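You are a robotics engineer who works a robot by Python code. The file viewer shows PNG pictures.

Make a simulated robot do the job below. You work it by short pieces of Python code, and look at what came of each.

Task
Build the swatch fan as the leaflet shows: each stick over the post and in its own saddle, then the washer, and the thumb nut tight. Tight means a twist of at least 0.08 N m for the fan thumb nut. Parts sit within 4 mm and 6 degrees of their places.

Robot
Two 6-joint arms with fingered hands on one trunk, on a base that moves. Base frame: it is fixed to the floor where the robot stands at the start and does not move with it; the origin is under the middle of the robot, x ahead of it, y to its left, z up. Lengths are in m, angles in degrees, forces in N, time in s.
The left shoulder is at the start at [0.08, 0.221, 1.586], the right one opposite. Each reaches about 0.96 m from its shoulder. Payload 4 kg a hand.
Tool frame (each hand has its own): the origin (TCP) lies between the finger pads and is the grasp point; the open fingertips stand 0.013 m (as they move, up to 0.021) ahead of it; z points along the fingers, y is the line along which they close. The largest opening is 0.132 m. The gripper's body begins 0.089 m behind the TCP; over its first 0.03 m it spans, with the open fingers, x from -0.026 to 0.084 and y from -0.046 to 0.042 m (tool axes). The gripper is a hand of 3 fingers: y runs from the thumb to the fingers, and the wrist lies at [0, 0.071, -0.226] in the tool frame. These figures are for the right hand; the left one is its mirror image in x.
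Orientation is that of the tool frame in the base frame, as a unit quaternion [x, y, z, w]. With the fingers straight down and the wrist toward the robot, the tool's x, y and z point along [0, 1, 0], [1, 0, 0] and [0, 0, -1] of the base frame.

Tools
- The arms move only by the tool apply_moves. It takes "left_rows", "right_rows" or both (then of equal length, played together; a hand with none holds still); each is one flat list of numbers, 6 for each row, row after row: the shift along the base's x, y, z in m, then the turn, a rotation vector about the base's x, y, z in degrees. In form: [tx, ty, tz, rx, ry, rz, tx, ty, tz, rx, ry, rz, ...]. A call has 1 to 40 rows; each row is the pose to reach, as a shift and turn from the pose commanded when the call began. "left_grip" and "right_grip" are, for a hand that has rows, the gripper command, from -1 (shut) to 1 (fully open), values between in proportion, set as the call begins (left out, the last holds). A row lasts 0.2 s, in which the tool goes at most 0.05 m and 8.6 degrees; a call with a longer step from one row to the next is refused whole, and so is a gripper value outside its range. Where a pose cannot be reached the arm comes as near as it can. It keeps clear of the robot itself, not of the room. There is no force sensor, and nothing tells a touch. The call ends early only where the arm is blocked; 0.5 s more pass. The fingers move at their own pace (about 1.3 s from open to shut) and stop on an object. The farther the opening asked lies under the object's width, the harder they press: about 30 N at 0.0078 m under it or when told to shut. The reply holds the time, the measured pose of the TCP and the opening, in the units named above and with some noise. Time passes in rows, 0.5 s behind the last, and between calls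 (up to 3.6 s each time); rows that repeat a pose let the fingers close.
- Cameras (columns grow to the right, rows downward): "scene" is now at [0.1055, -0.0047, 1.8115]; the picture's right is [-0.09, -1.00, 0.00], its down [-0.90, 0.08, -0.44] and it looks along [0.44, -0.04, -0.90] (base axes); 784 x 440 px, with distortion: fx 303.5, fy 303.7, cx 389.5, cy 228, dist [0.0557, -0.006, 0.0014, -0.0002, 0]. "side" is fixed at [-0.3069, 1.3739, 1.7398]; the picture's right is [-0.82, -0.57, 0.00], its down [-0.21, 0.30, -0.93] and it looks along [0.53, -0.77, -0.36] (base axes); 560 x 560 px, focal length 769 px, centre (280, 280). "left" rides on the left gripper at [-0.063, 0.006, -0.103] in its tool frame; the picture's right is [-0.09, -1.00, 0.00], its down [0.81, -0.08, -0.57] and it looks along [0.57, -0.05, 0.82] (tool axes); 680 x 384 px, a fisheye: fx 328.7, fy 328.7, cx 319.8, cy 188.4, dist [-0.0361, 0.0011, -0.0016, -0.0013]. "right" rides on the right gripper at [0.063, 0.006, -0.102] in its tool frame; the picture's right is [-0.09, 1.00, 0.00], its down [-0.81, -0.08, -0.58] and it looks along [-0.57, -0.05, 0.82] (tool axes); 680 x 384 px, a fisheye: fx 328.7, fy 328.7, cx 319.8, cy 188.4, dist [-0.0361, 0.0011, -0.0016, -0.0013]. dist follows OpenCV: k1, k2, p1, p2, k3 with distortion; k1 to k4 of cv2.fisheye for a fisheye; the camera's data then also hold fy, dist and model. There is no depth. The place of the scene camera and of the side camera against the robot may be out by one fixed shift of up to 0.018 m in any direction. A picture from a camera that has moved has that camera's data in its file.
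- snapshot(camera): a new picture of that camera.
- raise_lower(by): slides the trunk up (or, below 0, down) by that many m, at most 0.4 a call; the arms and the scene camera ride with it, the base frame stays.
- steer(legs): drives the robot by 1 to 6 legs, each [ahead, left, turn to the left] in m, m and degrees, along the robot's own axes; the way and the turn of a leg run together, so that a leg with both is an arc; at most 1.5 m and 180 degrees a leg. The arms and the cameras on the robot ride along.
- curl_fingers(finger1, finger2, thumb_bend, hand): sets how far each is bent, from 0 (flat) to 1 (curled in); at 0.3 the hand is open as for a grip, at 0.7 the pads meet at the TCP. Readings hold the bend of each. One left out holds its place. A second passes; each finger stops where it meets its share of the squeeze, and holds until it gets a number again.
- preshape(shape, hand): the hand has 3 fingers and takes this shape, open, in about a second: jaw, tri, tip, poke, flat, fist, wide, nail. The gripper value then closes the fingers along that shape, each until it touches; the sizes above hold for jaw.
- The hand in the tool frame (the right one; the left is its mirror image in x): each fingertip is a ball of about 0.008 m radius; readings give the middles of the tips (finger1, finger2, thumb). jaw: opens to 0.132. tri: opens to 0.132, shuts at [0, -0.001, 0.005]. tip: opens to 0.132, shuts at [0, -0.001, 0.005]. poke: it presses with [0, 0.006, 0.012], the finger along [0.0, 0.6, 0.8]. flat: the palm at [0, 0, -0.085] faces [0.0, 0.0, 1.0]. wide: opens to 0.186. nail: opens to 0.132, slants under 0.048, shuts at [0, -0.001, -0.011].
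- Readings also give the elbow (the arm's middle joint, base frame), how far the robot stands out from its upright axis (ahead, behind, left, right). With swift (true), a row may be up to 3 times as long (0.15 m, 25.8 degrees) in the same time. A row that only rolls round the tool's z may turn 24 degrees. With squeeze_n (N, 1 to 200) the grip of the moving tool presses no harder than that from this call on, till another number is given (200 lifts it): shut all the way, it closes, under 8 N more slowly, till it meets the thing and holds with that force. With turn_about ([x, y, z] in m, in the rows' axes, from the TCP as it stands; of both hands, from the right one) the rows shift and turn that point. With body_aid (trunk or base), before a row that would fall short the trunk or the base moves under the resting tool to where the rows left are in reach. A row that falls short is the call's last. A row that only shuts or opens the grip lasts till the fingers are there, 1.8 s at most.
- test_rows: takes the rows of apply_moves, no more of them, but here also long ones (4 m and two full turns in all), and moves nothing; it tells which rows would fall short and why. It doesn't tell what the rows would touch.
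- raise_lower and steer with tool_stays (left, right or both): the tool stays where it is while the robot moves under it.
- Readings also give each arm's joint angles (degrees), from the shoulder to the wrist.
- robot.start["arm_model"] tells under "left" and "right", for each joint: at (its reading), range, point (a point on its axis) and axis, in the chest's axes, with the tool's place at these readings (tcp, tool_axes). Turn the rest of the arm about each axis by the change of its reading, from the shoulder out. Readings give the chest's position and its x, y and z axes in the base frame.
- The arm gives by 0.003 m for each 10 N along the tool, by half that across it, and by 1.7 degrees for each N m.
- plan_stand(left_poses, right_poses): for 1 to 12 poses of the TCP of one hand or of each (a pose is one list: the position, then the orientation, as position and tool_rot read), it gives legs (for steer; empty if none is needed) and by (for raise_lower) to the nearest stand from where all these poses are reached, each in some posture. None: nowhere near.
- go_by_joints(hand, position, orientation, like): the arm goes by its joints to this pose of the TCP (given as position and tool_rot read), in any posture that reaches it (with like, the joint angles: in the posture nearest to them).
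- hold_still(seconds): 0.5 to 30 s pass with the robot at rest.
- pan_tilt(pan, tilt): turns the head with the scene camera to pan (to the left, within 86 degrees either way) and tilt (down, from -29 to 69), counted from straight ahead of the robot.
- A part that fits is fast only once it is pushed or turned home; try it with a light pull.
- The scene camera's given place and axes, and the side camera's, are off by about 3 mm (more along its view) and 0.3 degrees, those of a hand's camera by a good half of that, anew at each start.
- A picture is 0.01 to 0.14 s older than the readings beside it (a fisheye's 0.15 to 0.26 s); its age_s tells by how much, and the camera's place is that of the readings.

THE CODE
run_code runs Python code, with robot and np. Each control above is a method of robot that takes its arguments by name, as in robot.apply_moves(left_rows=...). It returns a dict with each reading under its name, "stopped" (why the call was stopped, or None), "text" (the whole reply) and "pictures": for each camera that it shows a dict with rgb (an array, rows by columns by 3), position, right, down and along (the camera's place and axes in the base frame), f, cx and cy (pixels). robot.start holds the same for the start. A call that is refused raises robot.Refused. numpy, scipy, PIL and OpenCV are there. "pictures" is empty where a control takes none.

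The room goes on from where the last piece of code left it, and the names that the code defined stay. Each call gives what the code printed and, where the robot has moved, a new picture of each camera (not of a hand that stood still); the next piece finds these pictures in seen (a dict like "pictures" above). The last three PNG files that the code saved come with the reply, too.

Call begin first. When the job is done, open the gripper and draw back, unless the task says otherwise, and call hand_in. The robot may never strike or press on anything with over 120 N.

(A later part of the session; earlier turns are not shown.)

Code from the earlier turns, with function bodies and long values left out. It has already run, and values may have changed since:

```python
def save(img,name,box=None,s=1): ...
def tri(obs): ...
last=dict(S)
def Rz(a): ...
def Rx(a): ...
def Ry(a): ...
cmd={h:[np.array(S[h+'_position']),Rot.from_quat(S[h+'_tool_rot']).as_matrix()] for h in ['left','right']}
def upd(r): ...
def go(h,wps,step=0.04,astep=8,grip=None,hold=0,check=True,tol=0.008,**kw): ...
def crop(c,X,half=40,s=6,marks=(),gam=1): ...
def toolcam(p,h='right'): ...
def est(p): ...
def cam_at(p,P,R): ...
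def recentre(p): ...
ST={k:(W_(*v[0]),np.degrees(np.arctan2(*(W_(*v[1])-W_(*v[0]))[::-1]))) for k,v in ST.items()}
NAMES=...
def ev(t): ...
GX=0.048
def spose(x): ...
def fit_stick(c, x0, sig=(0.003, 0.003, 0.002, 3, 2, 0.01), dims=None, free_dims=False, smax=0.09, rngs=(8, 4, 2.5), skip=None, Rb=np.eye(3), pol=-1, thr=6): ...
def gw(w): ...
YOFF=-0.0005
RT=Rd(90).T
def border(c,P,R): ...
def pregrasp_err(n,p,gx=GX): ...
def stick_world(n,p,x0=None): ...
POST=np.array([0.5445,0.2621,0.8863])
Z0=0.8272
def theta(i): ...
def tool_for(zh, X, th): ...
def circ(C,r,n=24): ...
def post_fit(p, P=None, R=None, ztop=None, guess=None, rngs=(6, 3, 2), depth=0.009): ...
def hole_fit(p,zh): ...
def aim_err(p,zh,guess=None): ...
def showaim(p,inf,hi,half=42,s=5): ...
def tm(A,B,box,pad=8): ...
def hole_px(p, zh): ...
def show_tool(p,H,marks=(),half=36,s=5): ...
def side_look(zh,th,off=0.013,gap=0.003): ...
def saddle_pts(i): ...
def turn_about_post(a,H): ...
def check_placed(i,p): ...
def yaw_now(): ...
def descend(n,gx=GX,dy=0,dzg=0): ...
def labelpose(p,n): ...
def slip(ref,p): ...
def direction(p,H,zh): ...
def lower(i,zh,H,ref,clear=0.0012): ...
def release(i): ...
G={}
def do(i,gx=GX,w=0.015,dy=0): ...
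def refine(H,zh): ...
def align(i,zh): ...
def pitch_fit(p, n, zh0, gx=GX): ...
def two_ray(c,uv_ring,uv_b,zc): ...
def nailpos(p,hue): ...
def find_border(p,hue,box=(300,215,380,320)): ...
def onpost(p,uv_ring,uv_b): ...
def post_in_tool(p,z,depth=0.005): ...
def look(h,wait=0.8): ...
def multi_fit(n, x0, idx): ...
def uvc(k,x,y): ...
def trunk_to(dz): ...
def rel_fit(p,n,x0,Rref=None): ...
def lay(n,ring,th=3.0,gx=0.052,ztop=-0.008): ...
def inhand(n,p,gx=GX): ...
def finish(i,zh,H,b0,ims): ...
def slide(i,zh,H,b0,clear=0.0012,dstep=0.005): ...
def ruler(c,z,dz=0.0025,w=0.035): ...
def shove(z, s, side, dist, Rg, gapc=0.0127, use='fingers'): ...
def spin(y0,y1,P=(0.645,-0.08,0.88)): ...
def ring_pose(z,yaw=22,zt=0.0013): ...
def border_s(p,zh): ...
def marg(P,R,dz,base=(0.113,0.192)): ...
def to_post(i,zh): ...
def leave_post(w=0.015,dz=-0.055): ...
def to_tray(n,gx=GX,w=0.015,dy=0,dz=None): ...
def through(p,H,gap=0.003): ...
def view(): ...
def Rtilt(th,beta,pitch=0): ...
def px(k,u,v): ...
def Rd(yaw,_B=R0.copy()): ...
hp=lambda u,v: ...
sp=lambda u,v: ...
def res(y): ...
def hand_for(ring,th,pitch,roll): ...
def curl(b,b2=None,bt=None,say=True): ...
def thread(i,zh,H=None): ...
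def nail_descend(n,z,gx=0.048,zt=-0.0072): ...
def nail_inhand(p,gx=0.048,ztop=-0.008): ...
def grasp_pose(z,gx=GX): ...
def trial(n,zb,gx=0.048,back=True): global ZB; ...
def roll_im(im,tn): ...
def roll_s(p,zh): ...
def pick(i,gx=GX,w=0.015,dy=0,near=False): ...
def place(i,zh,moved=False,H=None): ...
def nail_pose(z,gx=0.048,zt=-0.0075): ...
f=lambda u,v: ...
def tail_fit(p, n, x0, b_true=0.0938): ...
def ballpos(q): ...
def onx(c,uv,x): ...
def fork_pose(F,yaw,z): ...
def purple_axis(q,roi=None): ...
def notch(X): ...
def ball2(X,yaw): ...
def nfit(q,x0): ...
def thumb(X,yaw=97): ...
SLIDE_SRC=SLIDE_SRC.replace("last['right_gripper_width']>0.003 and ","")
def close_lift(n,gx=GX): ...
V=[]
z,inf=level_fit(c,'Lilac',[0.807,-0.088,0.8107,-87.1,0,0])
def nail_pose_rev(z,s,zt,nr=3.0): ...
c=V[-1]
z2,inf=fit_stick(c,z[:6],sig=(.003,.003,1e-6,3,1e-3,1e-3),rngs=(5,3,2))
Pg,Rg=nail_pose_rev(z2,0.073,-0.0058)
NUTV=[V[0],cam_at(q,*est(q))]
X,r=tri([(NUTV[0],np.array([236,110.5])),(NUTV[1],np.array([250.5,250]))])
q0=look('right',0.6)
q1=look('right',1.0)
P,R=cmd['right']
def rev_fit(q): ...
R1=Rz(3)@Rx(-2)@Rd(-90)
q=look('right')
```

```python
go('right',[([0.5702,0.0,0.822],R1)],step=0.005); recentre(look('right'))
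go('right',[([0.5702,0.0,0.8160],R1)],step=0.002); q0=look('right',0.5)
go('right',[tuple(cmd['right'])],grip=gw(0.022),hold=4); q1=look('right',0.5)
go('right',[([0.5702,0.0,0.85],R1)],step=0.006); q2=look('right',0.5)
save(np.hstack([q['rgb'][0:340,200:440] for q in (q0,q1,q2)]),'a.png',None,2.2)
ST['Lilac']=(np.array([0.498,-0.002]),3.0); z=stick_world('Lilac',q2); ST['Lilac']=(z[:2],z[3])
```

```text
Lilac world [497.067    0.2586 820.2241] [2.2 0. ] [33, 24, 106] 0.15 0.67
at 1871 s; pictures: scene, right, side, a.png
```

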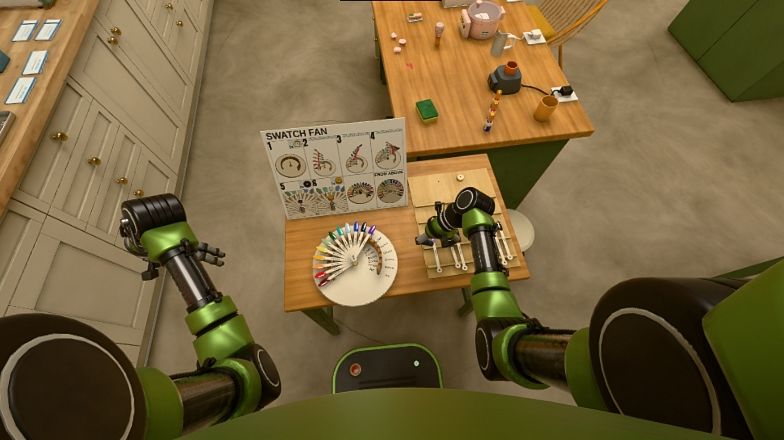

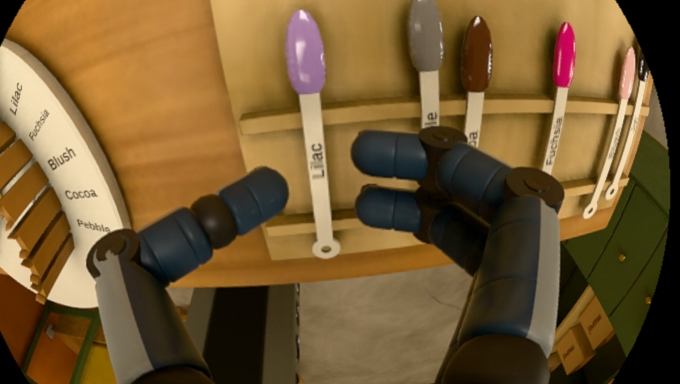

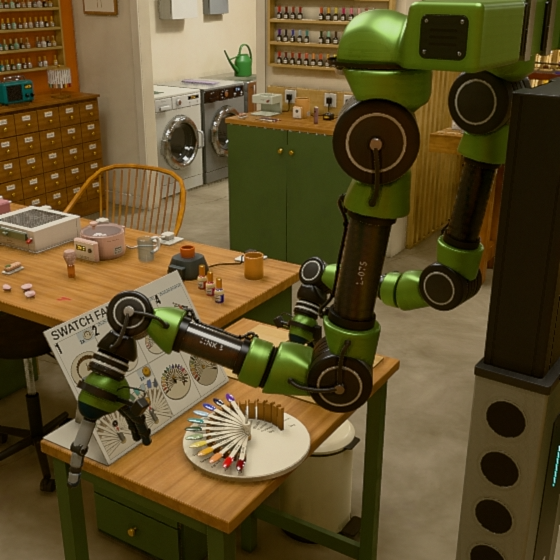

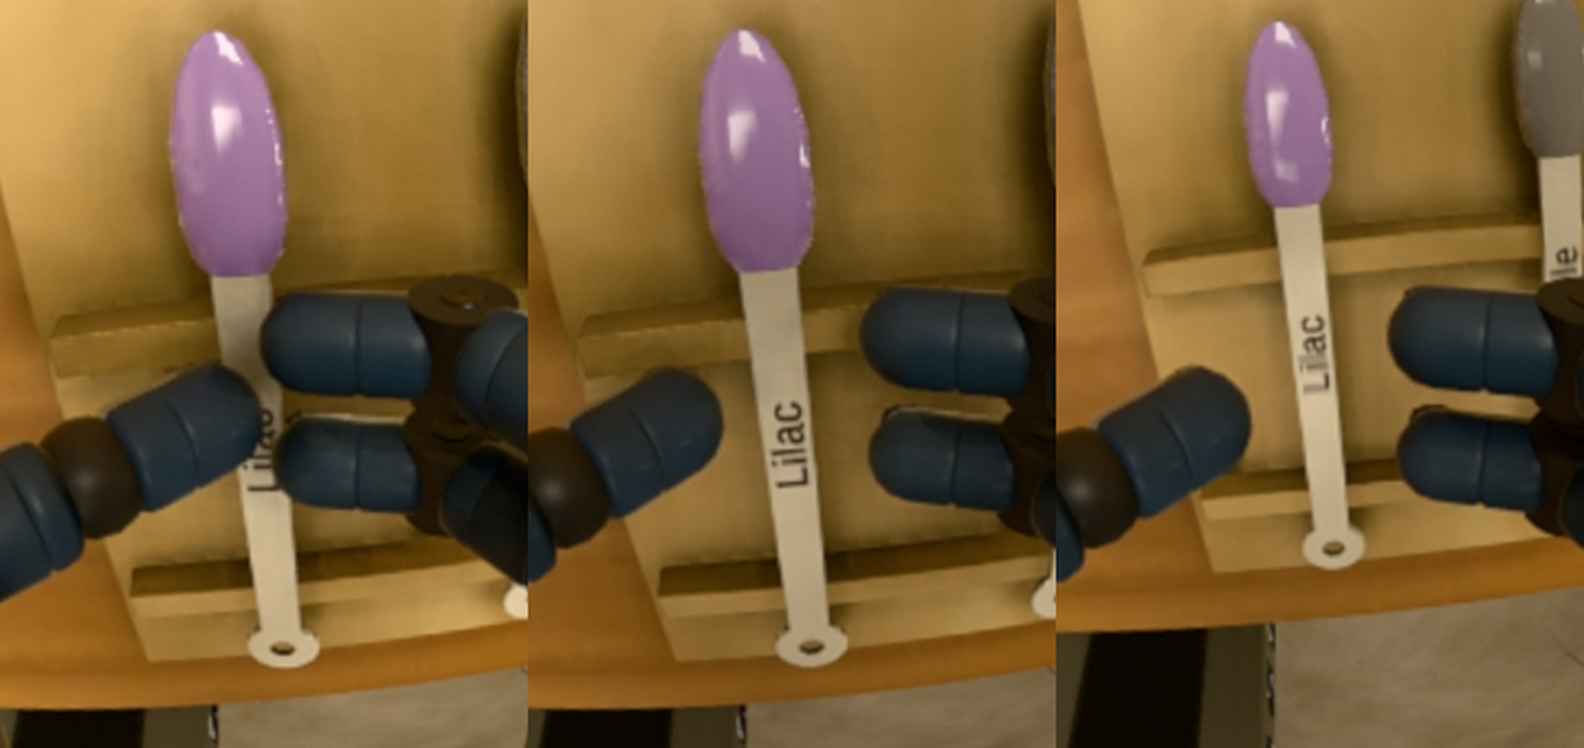

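```python
SLIDE_SRC=SLIDE_SRC.replace("e=np.where(abs(e)>0.0003,0.6*e,0)","e=np.where(abs(e)>0.0005,0.35*e,0)"); exec(SLIDE_SRC,globals())
L_=Ry(-14)
go('right',[([0.60,-0.02,0.862],L_@Rd(-50)),([0.61,-0.02,0.862],L_@Rd(0)),([0.59,-0.01,0.862],L_@Rd(50)),([0.56,0.0,0.86],Rd(92))],step=0.03,astep=8)
upd(robot.preshape(shape='tip',hand='right')); go('right',[tuple(cmd['right'])],grip=gw(0.015),hold=6)
try:
    zh=pick(12,0.047)
finally:
    save(np.hstack([G[k]['rgb'][0:340,200:440] for k in ('pre','p1','p2') if k in G]),'a.png',None,2.2)
```

```text
trunk -0.055 [ 0.4 -1.   0.6]
Lilac world [497.3714  -0.8017 820.8198] [2.3 0. ] [34, 24, 106] 0.21 0.69
Lilac world [497.3046  -0.5353 820.7271] [2.16 0.  ] [34, 23, 104] 0.28 0.65
  corr [-0.03 -0.57 -1.67]
Lilac world [496.6522  -1.1738 820.2411] [2.2 0. ] [30, 21, 104] 0.32 0.67
  corr [-0.73  0.14 -0.24]
in hand [47.72 -0.19  2.36] -0.13 [30, 21, 105] 0.67 w 0.014 border 93.5
   roll 0.8
in hand [47.78 -0.89  2.49] 0.2 [30, 22, 83] 0.64 w 0.0024 border 93.4
   roll 2.1
in hand [47.75 -0.9   2.53] 0.21 [32, 22, 82] 0.64 w 0.0024 border 93.4
   roll 2.2
at 1896 s; pictures: scene, right, left, side, a.png
```

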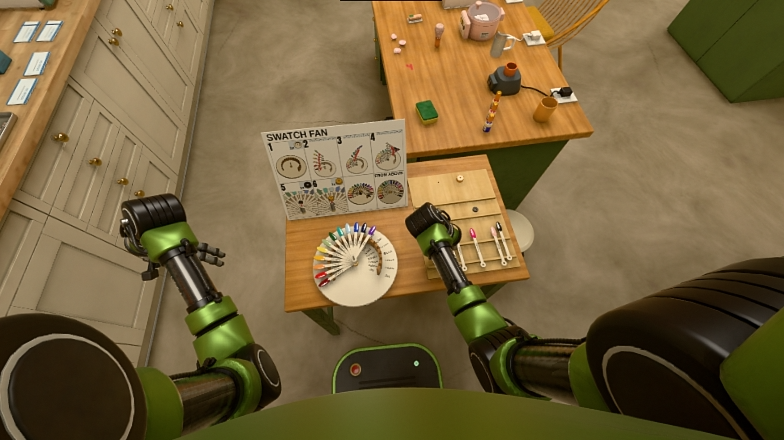

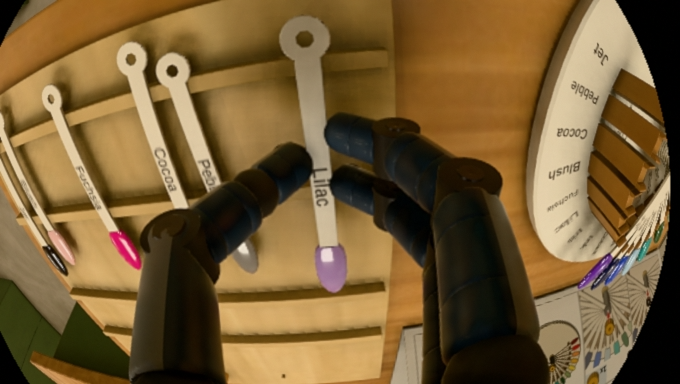

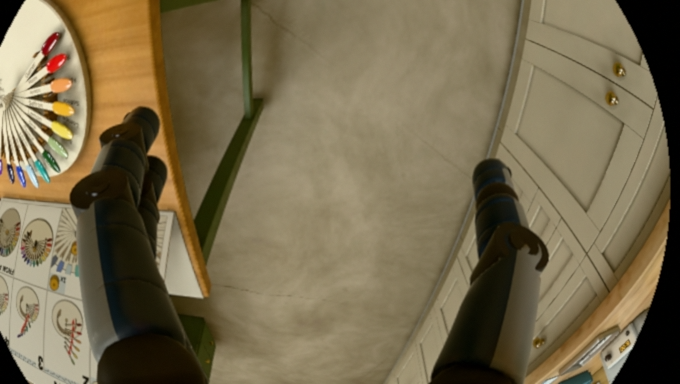

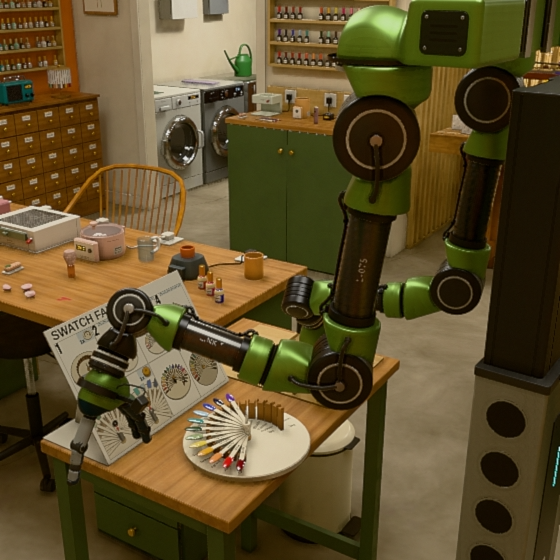

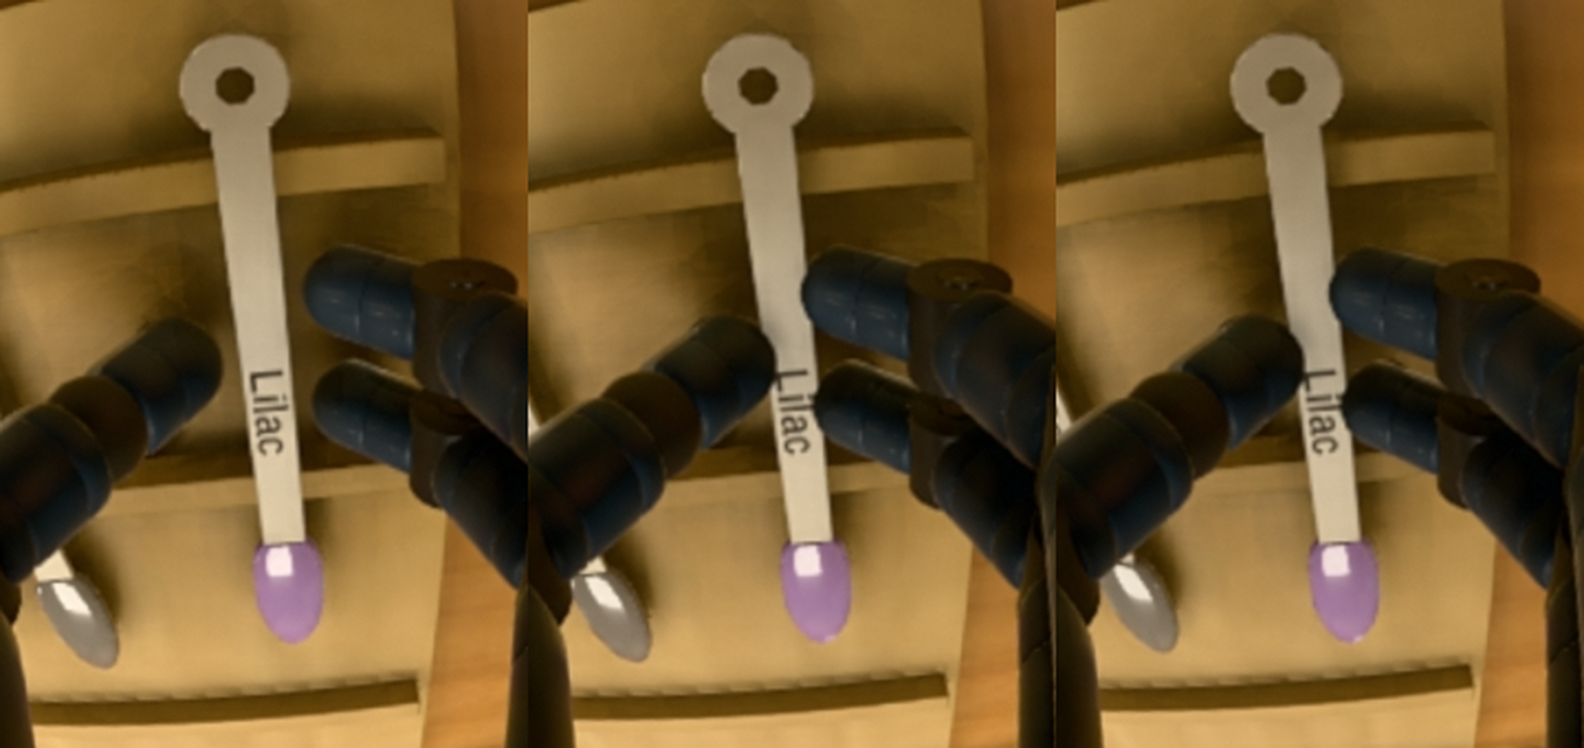

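```python
def carry(i,zh):
    n=NAMES[i]; p=look('right',2.5); zh2,inf=inhand(n,p,zh[0]); r_=roll_s(p,zh2); print('   roll',r_); assert inf['q']>0.4 and abs(r_)<6.5 and 0.0005<zh2[2]<0.0036
    to_post(i,zh2); p=look('right',0.5); zh2,inf=inhand(n,p,zh[0]); r_=roll_s(p,zh2); print('   roll',r_); G['zh']=zh2; assert inf['q']>0.4 and abs(r_)<7
    H,ref,ims=align(i,zh2); save(np.hstack(ims),'a.png'); print(border_s(ref,zh2),roll_s(ref,zh2),est(ref)[0],H*1000); return zh2,H
zh,H=carry(12,zh)
```

```text
in hand [47.72 -0.88  2.54] 0.27 [29, 21, 66] 0.64 w 0.0024 border 93.4
   roll 1.9
trunk -0.015 [0.9 0.2 0.6]
in hand [47.54 -0.92  2.96] 0.31 [19, 12, 59] 0.61 w 0.0023 border 93.4
   roll 2.4
post [544.61 262.11] 31 / 31 hole [47.74 -0.82] 24 2.92 z err 0.38
  hole [-0.2 -1.1] 21 err [0.1 0.8] 160.6 [-0.1, 0.7]
  hole [-0. -0.] 22 err [0.1 0.8] 174.3 [-0.1, 0.7]
  hole [ 0. -0.] 23 err [-0.6  0.1] 180.9 [-1.1, -0.1]
  hole [-0.   0.9] 17 err [ 0.1 -0.7] 185.0 [-0.2, -0.8]
  hole [-0. -0.] 17 err [ 0.1 -0.7] 185.8 [-0.2, -0.8]
  hole [ 0.  -0.1] 20 err [ 0.6 -0.2] 188.2 [0.4, -0.2]
93.1 1.7 [0.5785 0.2267 0.8938] [47.5564 -0.9477  2.9637]
at 1918 s; pictures: scene, right, left, side, a.png
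```

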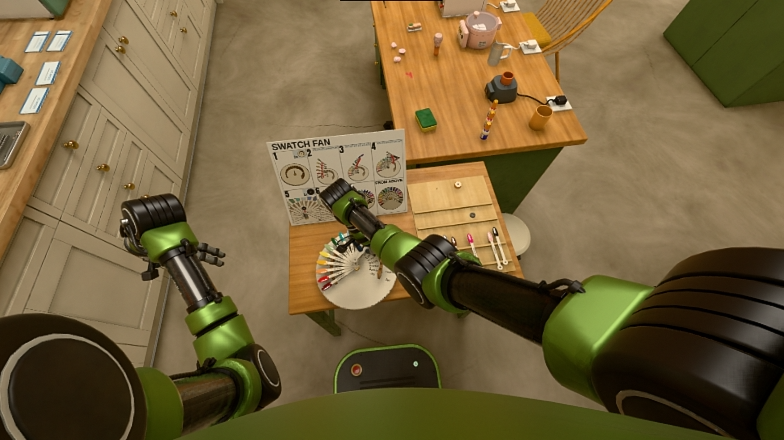

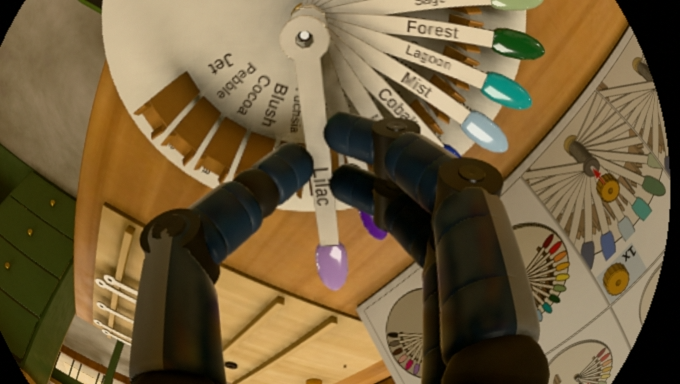

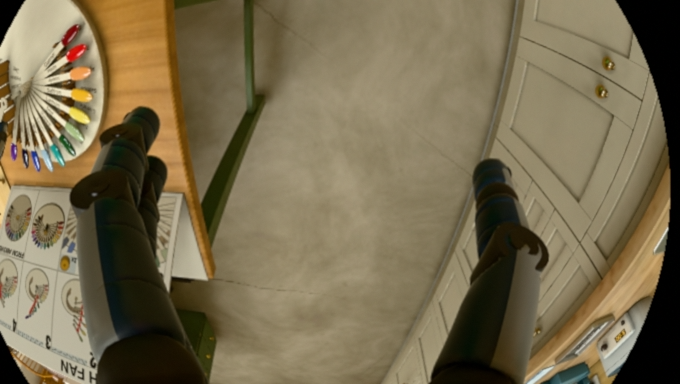

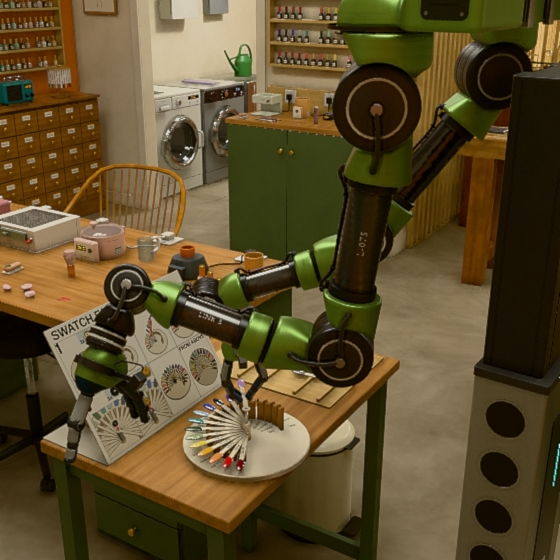

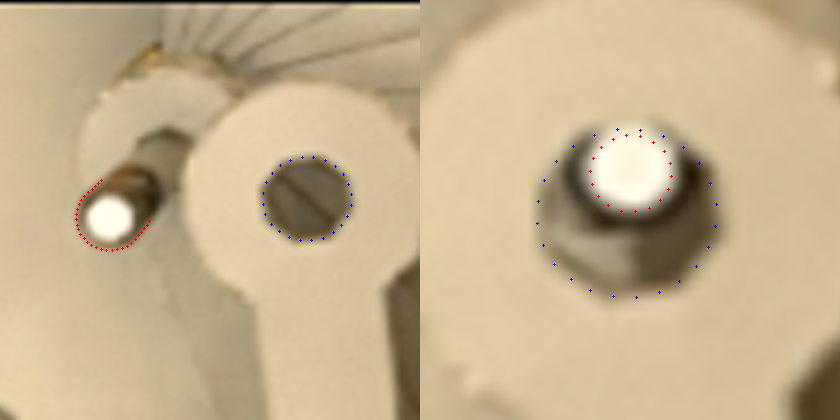

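```python
place(12,zh,H=H)
```

```text
hole [-0.  -0.1] 21 err [ 0.6 -0.2] 174.3 [0.4, -0.2]
  hole [-0.1 -0.2] 20 err [-0.1  0.4] 186.4 [-0.5, 0.2]
  thread 93.0 [93.0, 93.0, 93.6, 93.6]
[(93.6, -0.3, 0.4), (93.3, -0.2, -0.2), (85.8, 0.0, 0.2), 'back']
Traceback (most recent call last):
  File "code254", line 1, in <module>
    place(12,zh,H=H)
    ~~~~~^^^^^^^^^^^
  File "code173", line 21, in place
    finish(i,zh,H,b0,ims)
    ~~~~~~^^^^^^^^^^^^^^^
  File "code91", line 24, in finish
    p,im=slide(i,zh,H,b0); p,st_=release(i)
         ~~~~~^^^^^^^^^^^
AssertionError: ring drags
at 1929 s; pictures: scene, right, side, a.png
```

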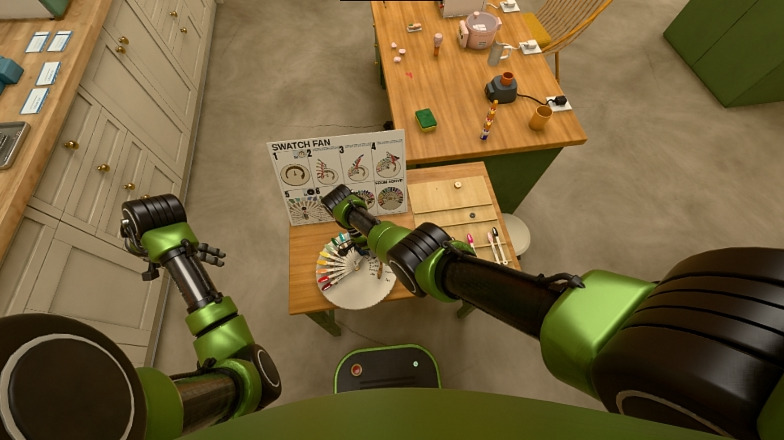

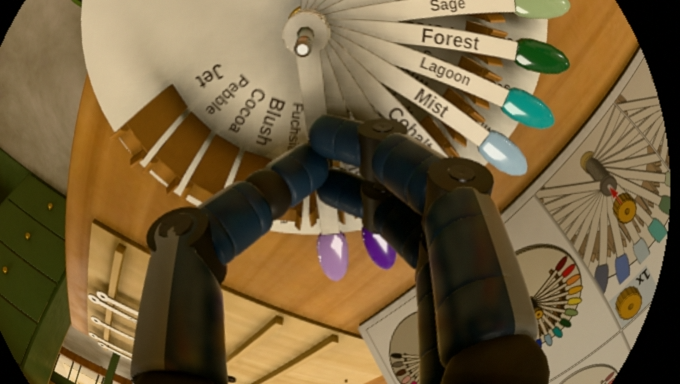

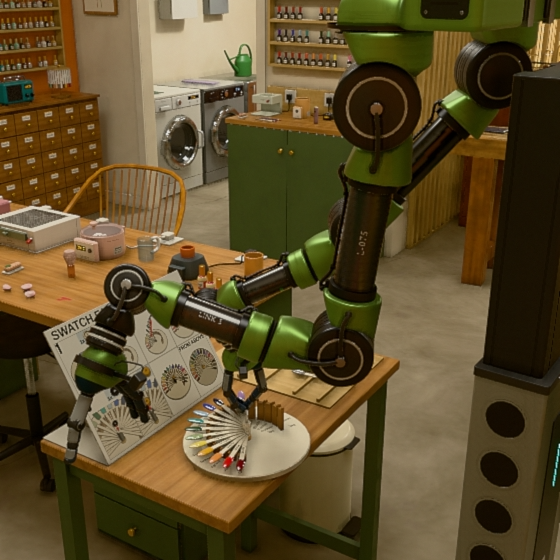

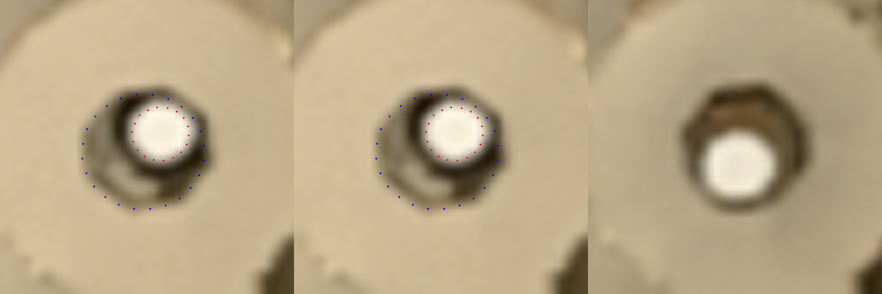

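```python
def after_slip(i):
    go('right',[(cmd['right'][0]+[0,0,0.012],cmd['right'][1]),(np.r_[cmd['right'][0][:2],0.894],cmd['right'][1])],step=0.006)
    go('right',[tuple(cmd['right'])],grip=gw(0.05),hold=4)
    p=look('right',0.5); im,sh,c=check_placed(i,p); print(sh)
    im2=crop(c,np.r_[POST[:2],Z0+0.0024*i+0.005]+0.082*ev(theta(i)),60,6,[(saddle_pts(i),(0,255,0))])[0]; save(im2,'a.png'); save(im,'b.png')
after_slip(12)
```

```text
(0.00024636547, 0.7762719988822937)
at 1933 s; pictures: scene, right, side, a.png, b.png
```

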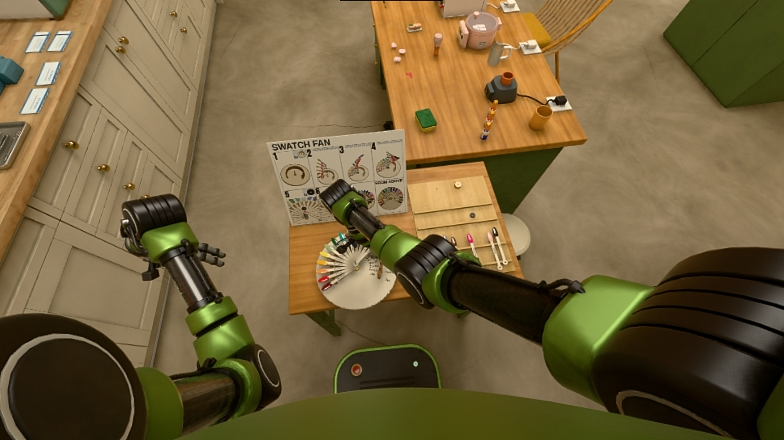

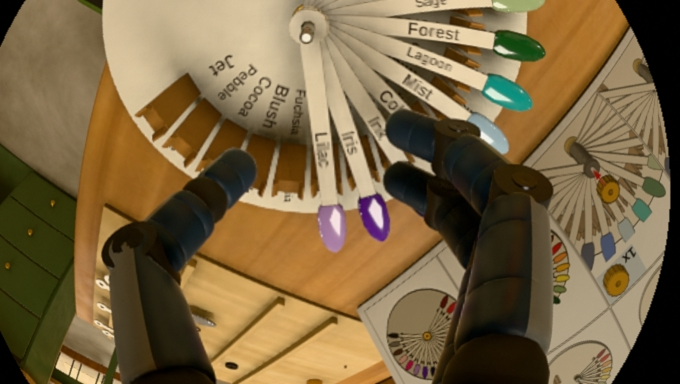

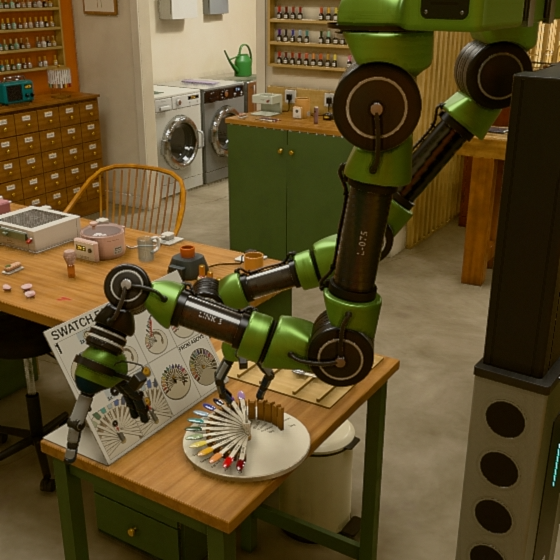

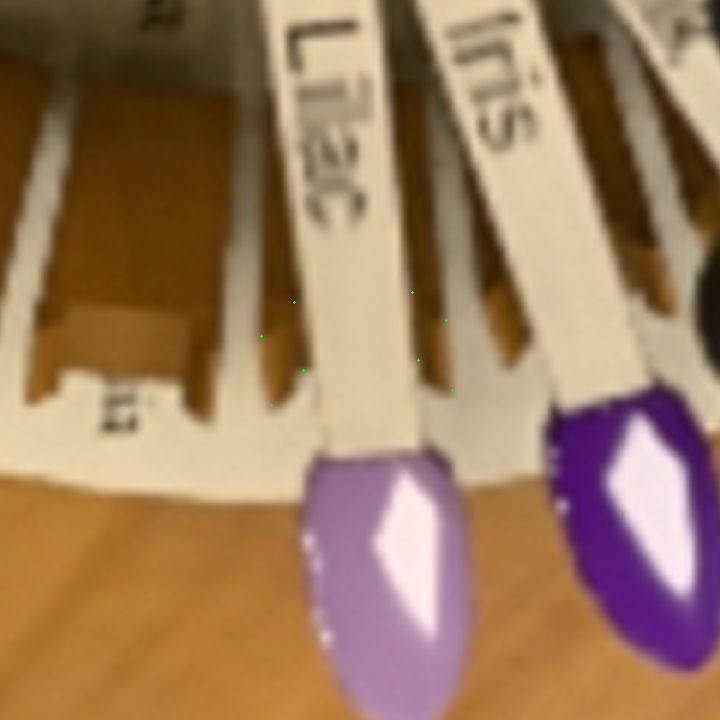

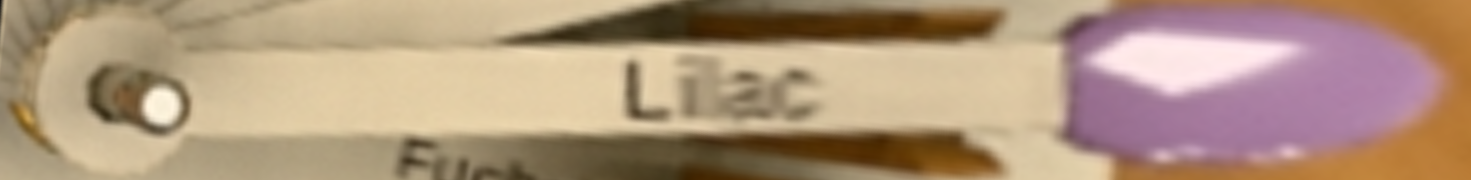

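```python
ZB=0.0028
def descend2(n,gx=GX,dy=0,lo=0.00125,hi=0.00195):
    p=descend(n,gx,dy)
    for k in range(6):
        zh,inf=inhand(n,p,gx)
        if lo<zh[2]<hi and abs(zh[1]-YOFF+dy)<0.0012: return p,zh
        P,R=cmd['right']; d=R@np.array([0,zh[1]-YOFF+dy,zh[2]-(lo+hi)/2])*0.8; assert np.linalg.norm(d)<0.003
        go('right',[(P+d,R)]); p=look('right',0.6)
    raise AssertionError('no height')
def pick(i,gx=GX,w=0.015,dy=0,near=False):
    n=NAMES[i]
    for k in ('pre','p1','p2'): G.pop(k,None)
    try:
        if not near: to_tray(n,gx,w,dy)
        p,zh=descend2(n,gx,dy); G['pre']=p; b=border_s(p,zh); print('   roll',roll_s(p,zh)); assert abs(b-94.0)<1.3,'check the height'
        zh,pl=close_lift(n,gx); G['zh']=zh; return zh
    finally:
        if 'pre' in G: save(np.hstack([G[k]['rgb'][0:340,200:440] for k in ('pre','p1','p2') if k in G]),'a.png',None,1.8)
zh=pick(13,0.047)
```

```text
trunk -0.055 [-1.2 -0.4 -0. ]
Fuchsia world [ 503.6508 -142.0224  821.1394] [4.62 0.  ] [34, 24, 106] 0.23 0.83
Fuchsia world [ 504.4106 -143.1818  820.2197] [4.68 0.  ] [33, 24, 105] 0.28 0.8
  corr [ 0.53 -0.17 -1.85]
Fuchsia world [ 503.8459 -141.8153  820.6566] [4.61 0.  ] [32, 24, 105] 0.3 0.8
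  corr [ 0.18 -0.22  0.1 ]
in hand [46.87 -0.62  1.36] -0.09 [31, 24, 105] 0.79 w 0.0135 border 93.9
   roll -1.2
in hand [47.07 -0.58  1.07] -0.14 [33, 23, 86] 0.73 w 0.0035 border 93.7
   roll -3.7
in hand [47.05 -0.58  1.09] -0.13 [33, 23, 86] 0.73 w 0.0035 border 93.7
   roll -3.8
at 1951 s; pictures: scene, right, left, side, a.png
```

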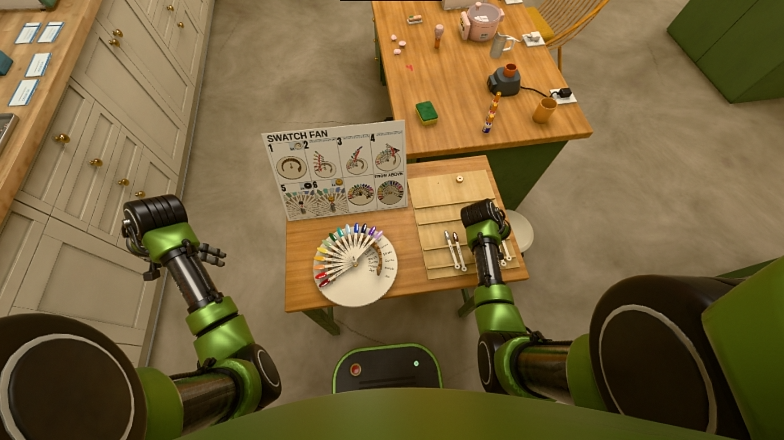

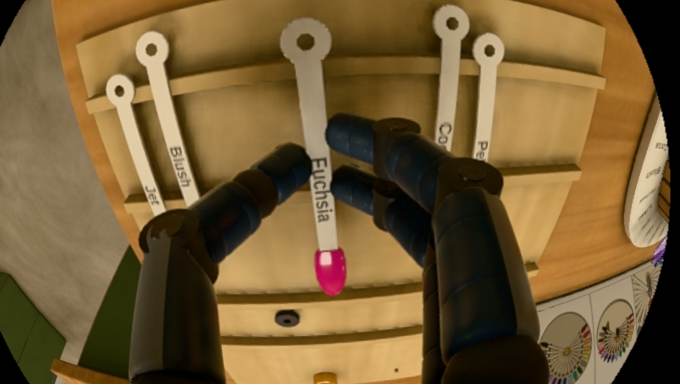

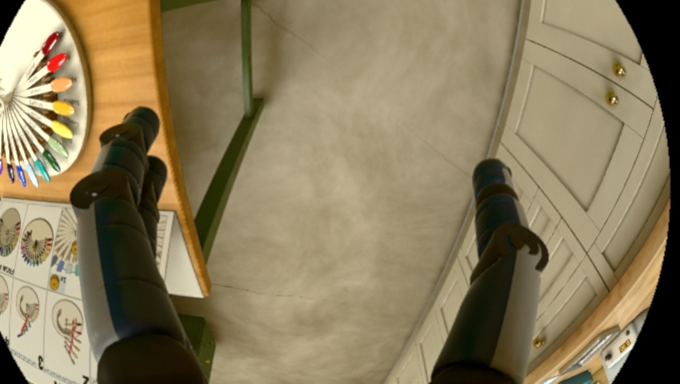

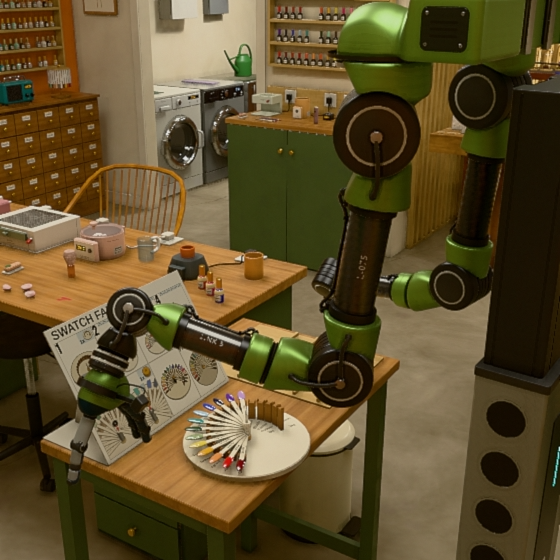

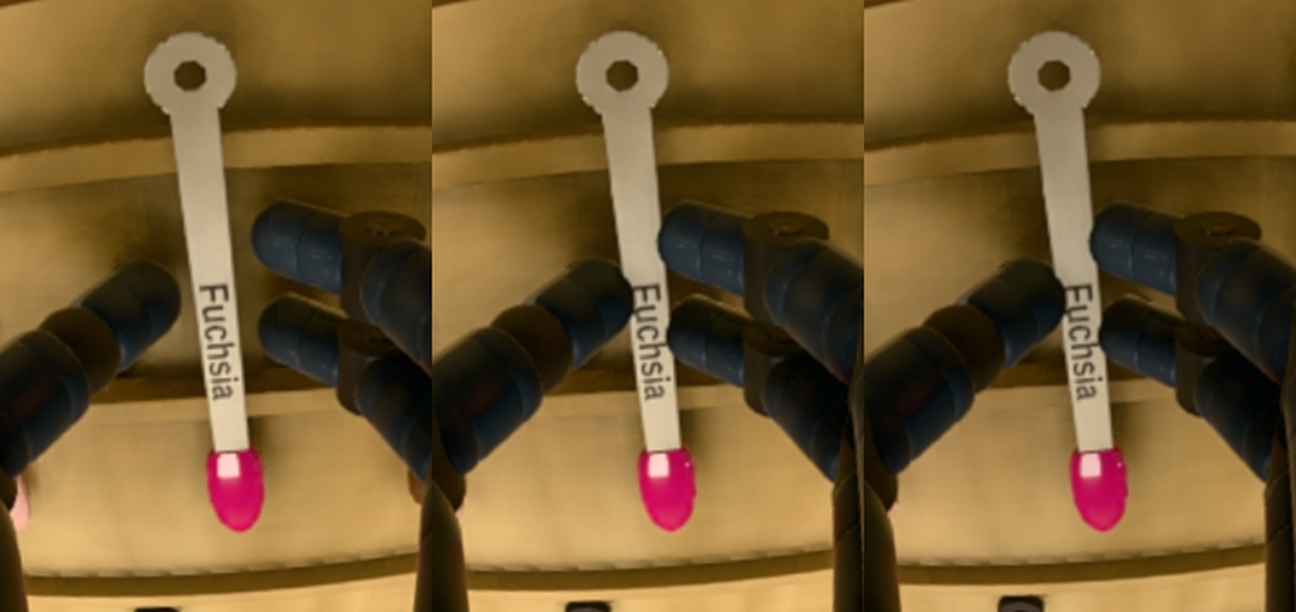

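```python
zh,H=carry(13,zh)
```

```text
in hand [47.03 -0.56  1.12] -0.15 [34, 24, 87] 0.73 w 0.0035 border 93.7
   roll -3.9
trunk -0.008 [ 0.3 -0.5 -0.2]
in hand [46.69 -1.11  1.83] 0.64 [22, 12, 65] 0.74 w 0.0024 border 93.9
   roll -2.3
post [544.2  262.67] 31 / 31 hole [46.82 -0.94] 24 2.95 z err -0.34
  hole [-0.2 -0.1] 18 err [ 0.2 -0.4] 180.9 [0.0, -0.4]
  hole [-0.3 -0.1] 18 err [ 0.2 -0.5] 184.8 [0.0, -0.5]
  hole [-0.2 -0.2] 19 err [-0.1  0.4] 180.2 [-0.3, 0.3]
93.9 -2.1 [0.5682 0.2202 0.8934] [46.8212 -0.9365  1.8313]
at 1970 s; pictures: scene, right, left, side, a.png
```

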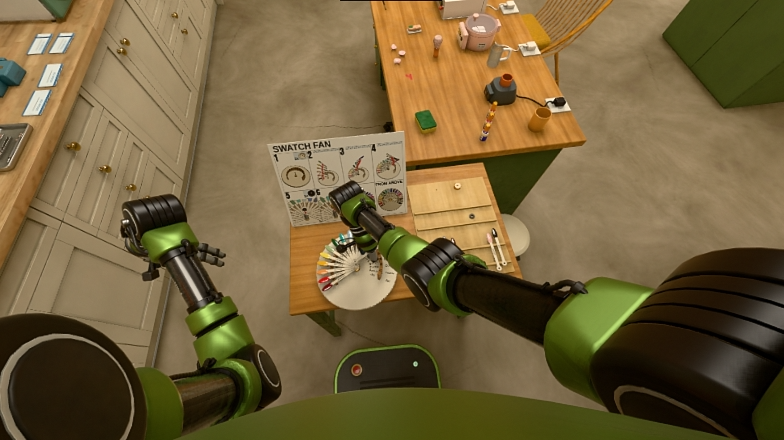

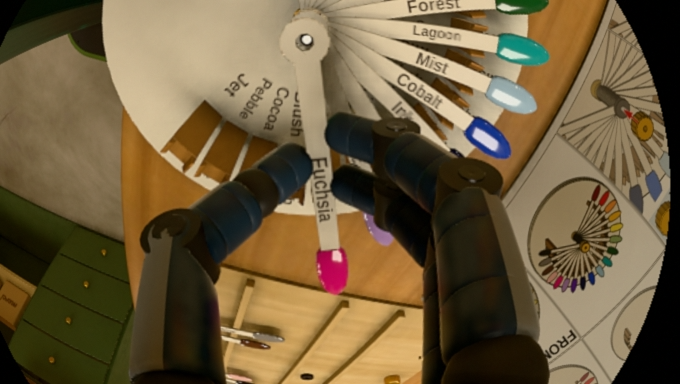

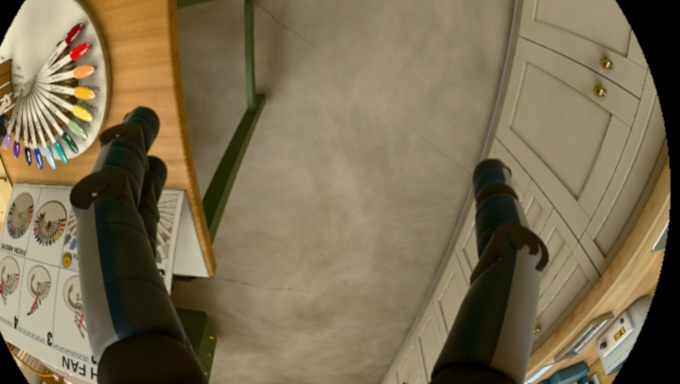

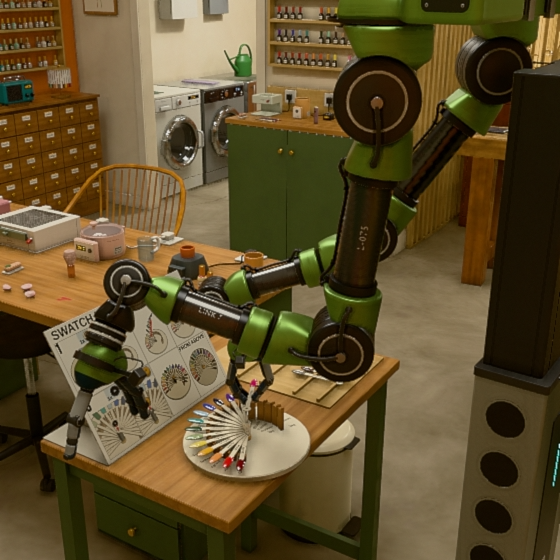

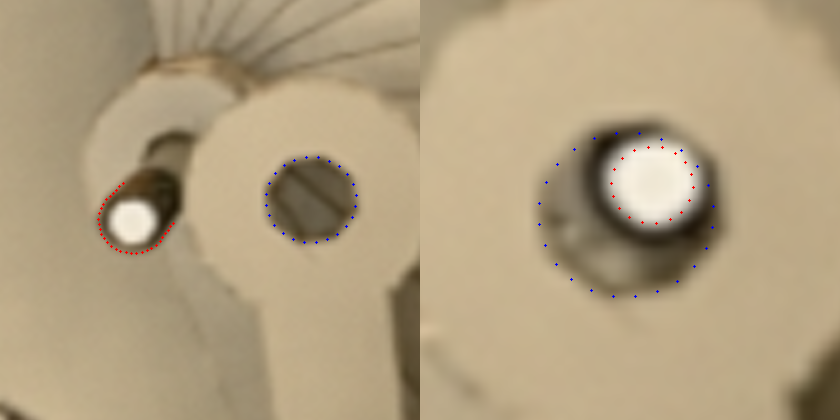

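```python
place(13,zh,H=H)
```

```text
hole [-0.2 -0.2] 16 err [-0.2  0.4] 188.5 [-0.5, 0.2]
  thread 93.9 [93.2, 93.2, 93.2, 93.2]
[(93.2, -0.4, 0.6), (91.8, 0.5, 0.7), 'back', 81.3, (85.7, -0.1, 0.1), 'back']
Traceback (most recent call last):
  File "code258", line 1, in <module>
    place(13,zh,H=H)
    ~~~~~^^^^^^^^^^^
  File "code173", line 21, in place
    finish(i,zh,H,b0,ims)
    ~~~~~~^^^^^^^^^^^^^^^
  File "code91", line 24, in finish
    p,im=slide(i,zh,H,b0); p,st_=release(i)
         ~~~~~^^^^^^^^^^^
AssertionError: ring drags
at 1981 s; pictures: scene, right, side, a.png
```

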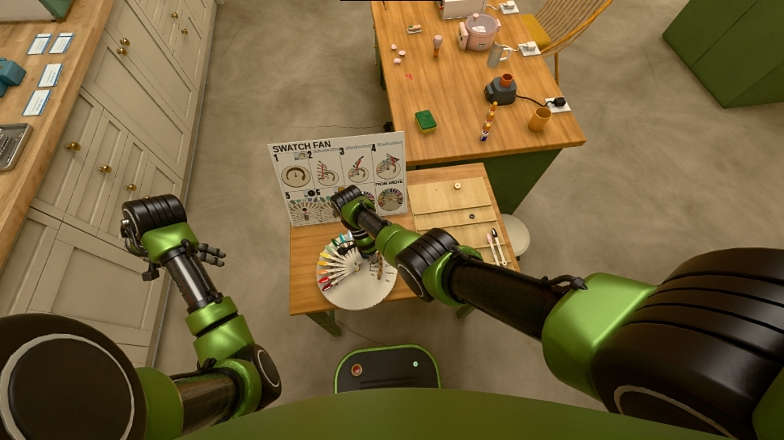

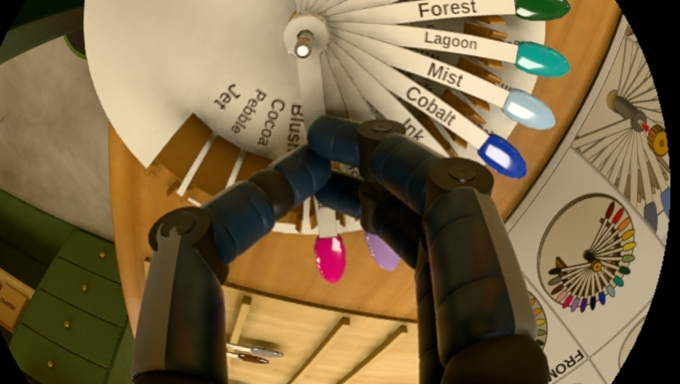

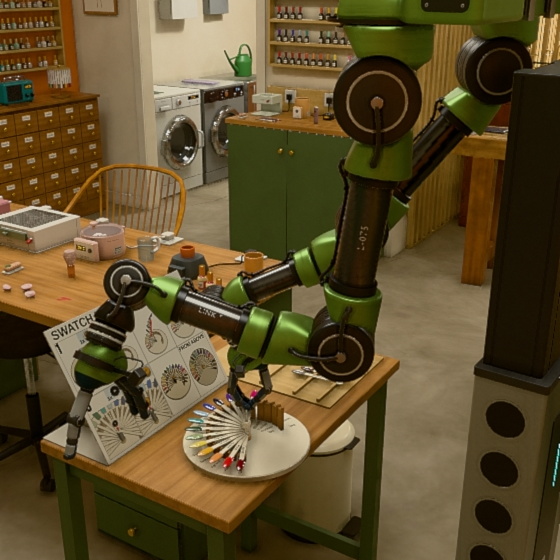

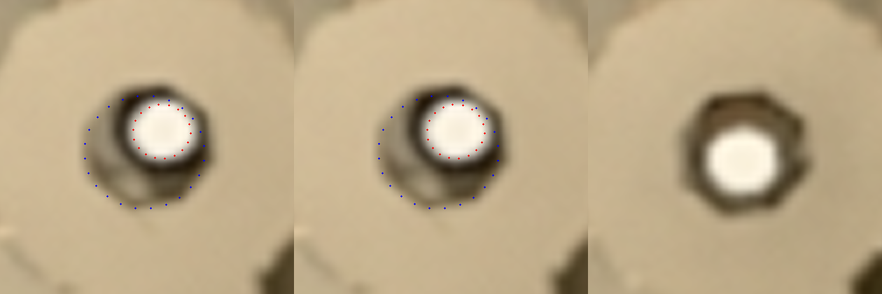

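```python
after_slip(13)
```

```text
(0.00040252245, 0.7052736282348633)
at 1985 s; pictures: scene, right, side, a.png, b.png
```

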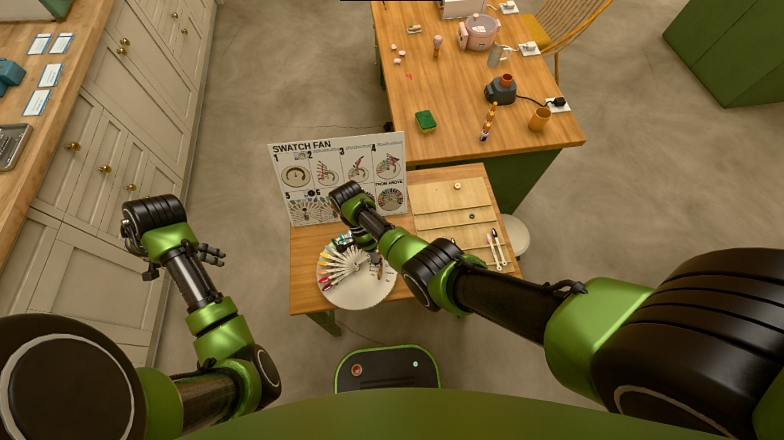

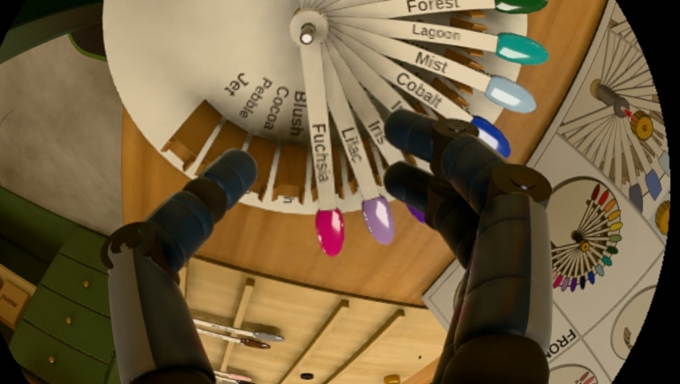

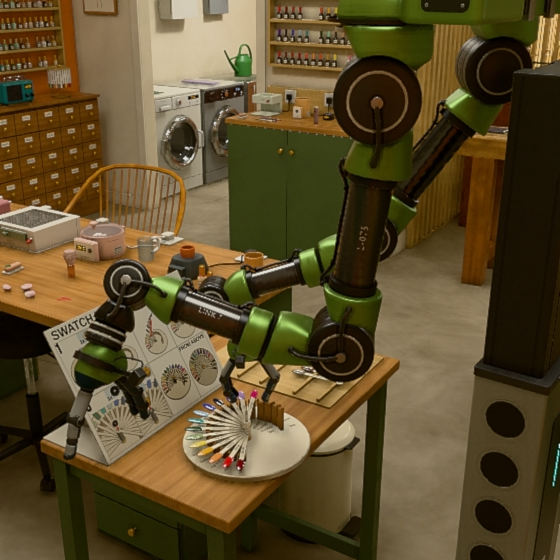

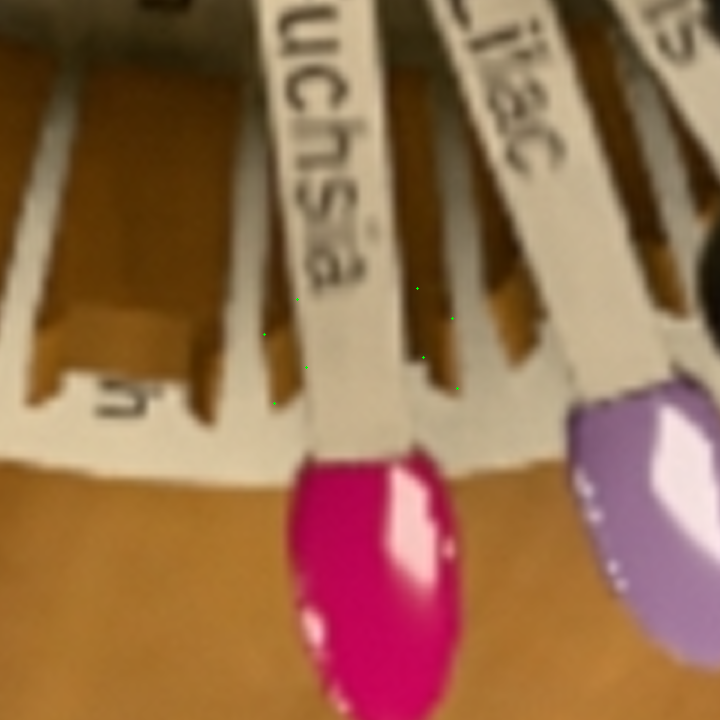

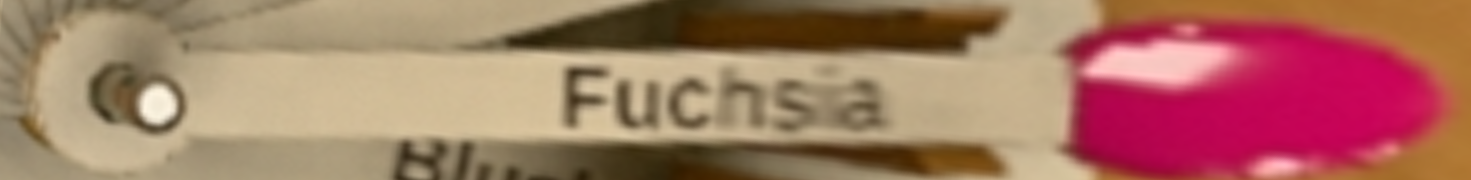

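```python
leave_post(0.04,-0.055)
go('right',[([0.562,-0.19,0.86],Rd(94)),([0.562,-0.19,0.848],Rd(94))],step=0.03)
q=look('right'); save(q['rgb'],'a.png',None,2)
zb=stick_world('Blush',q); zj=stick_world('Jet',q); print(ST['Blush'],ST['Jet'])
```

```text
trunk -0.055 [-1.4 -0.6  0. ]
Blush world [ 504.334  -208.7436  821.4665] [3.06 0.  ] [14, 17, 105] 0.18 0.87
Jet world [ 522.8224 -235.8783  801.2245] [ 2.6 -0. ] [13, 5, 34] 1.19 0.2
(array([ 0.5037, -0.208 ]), 2.895250773713615) (array([ 0.5202, -0.2296]), 2.5009846416226336)
at 1995 s; pictures: scene, right, left, side, a.png
```

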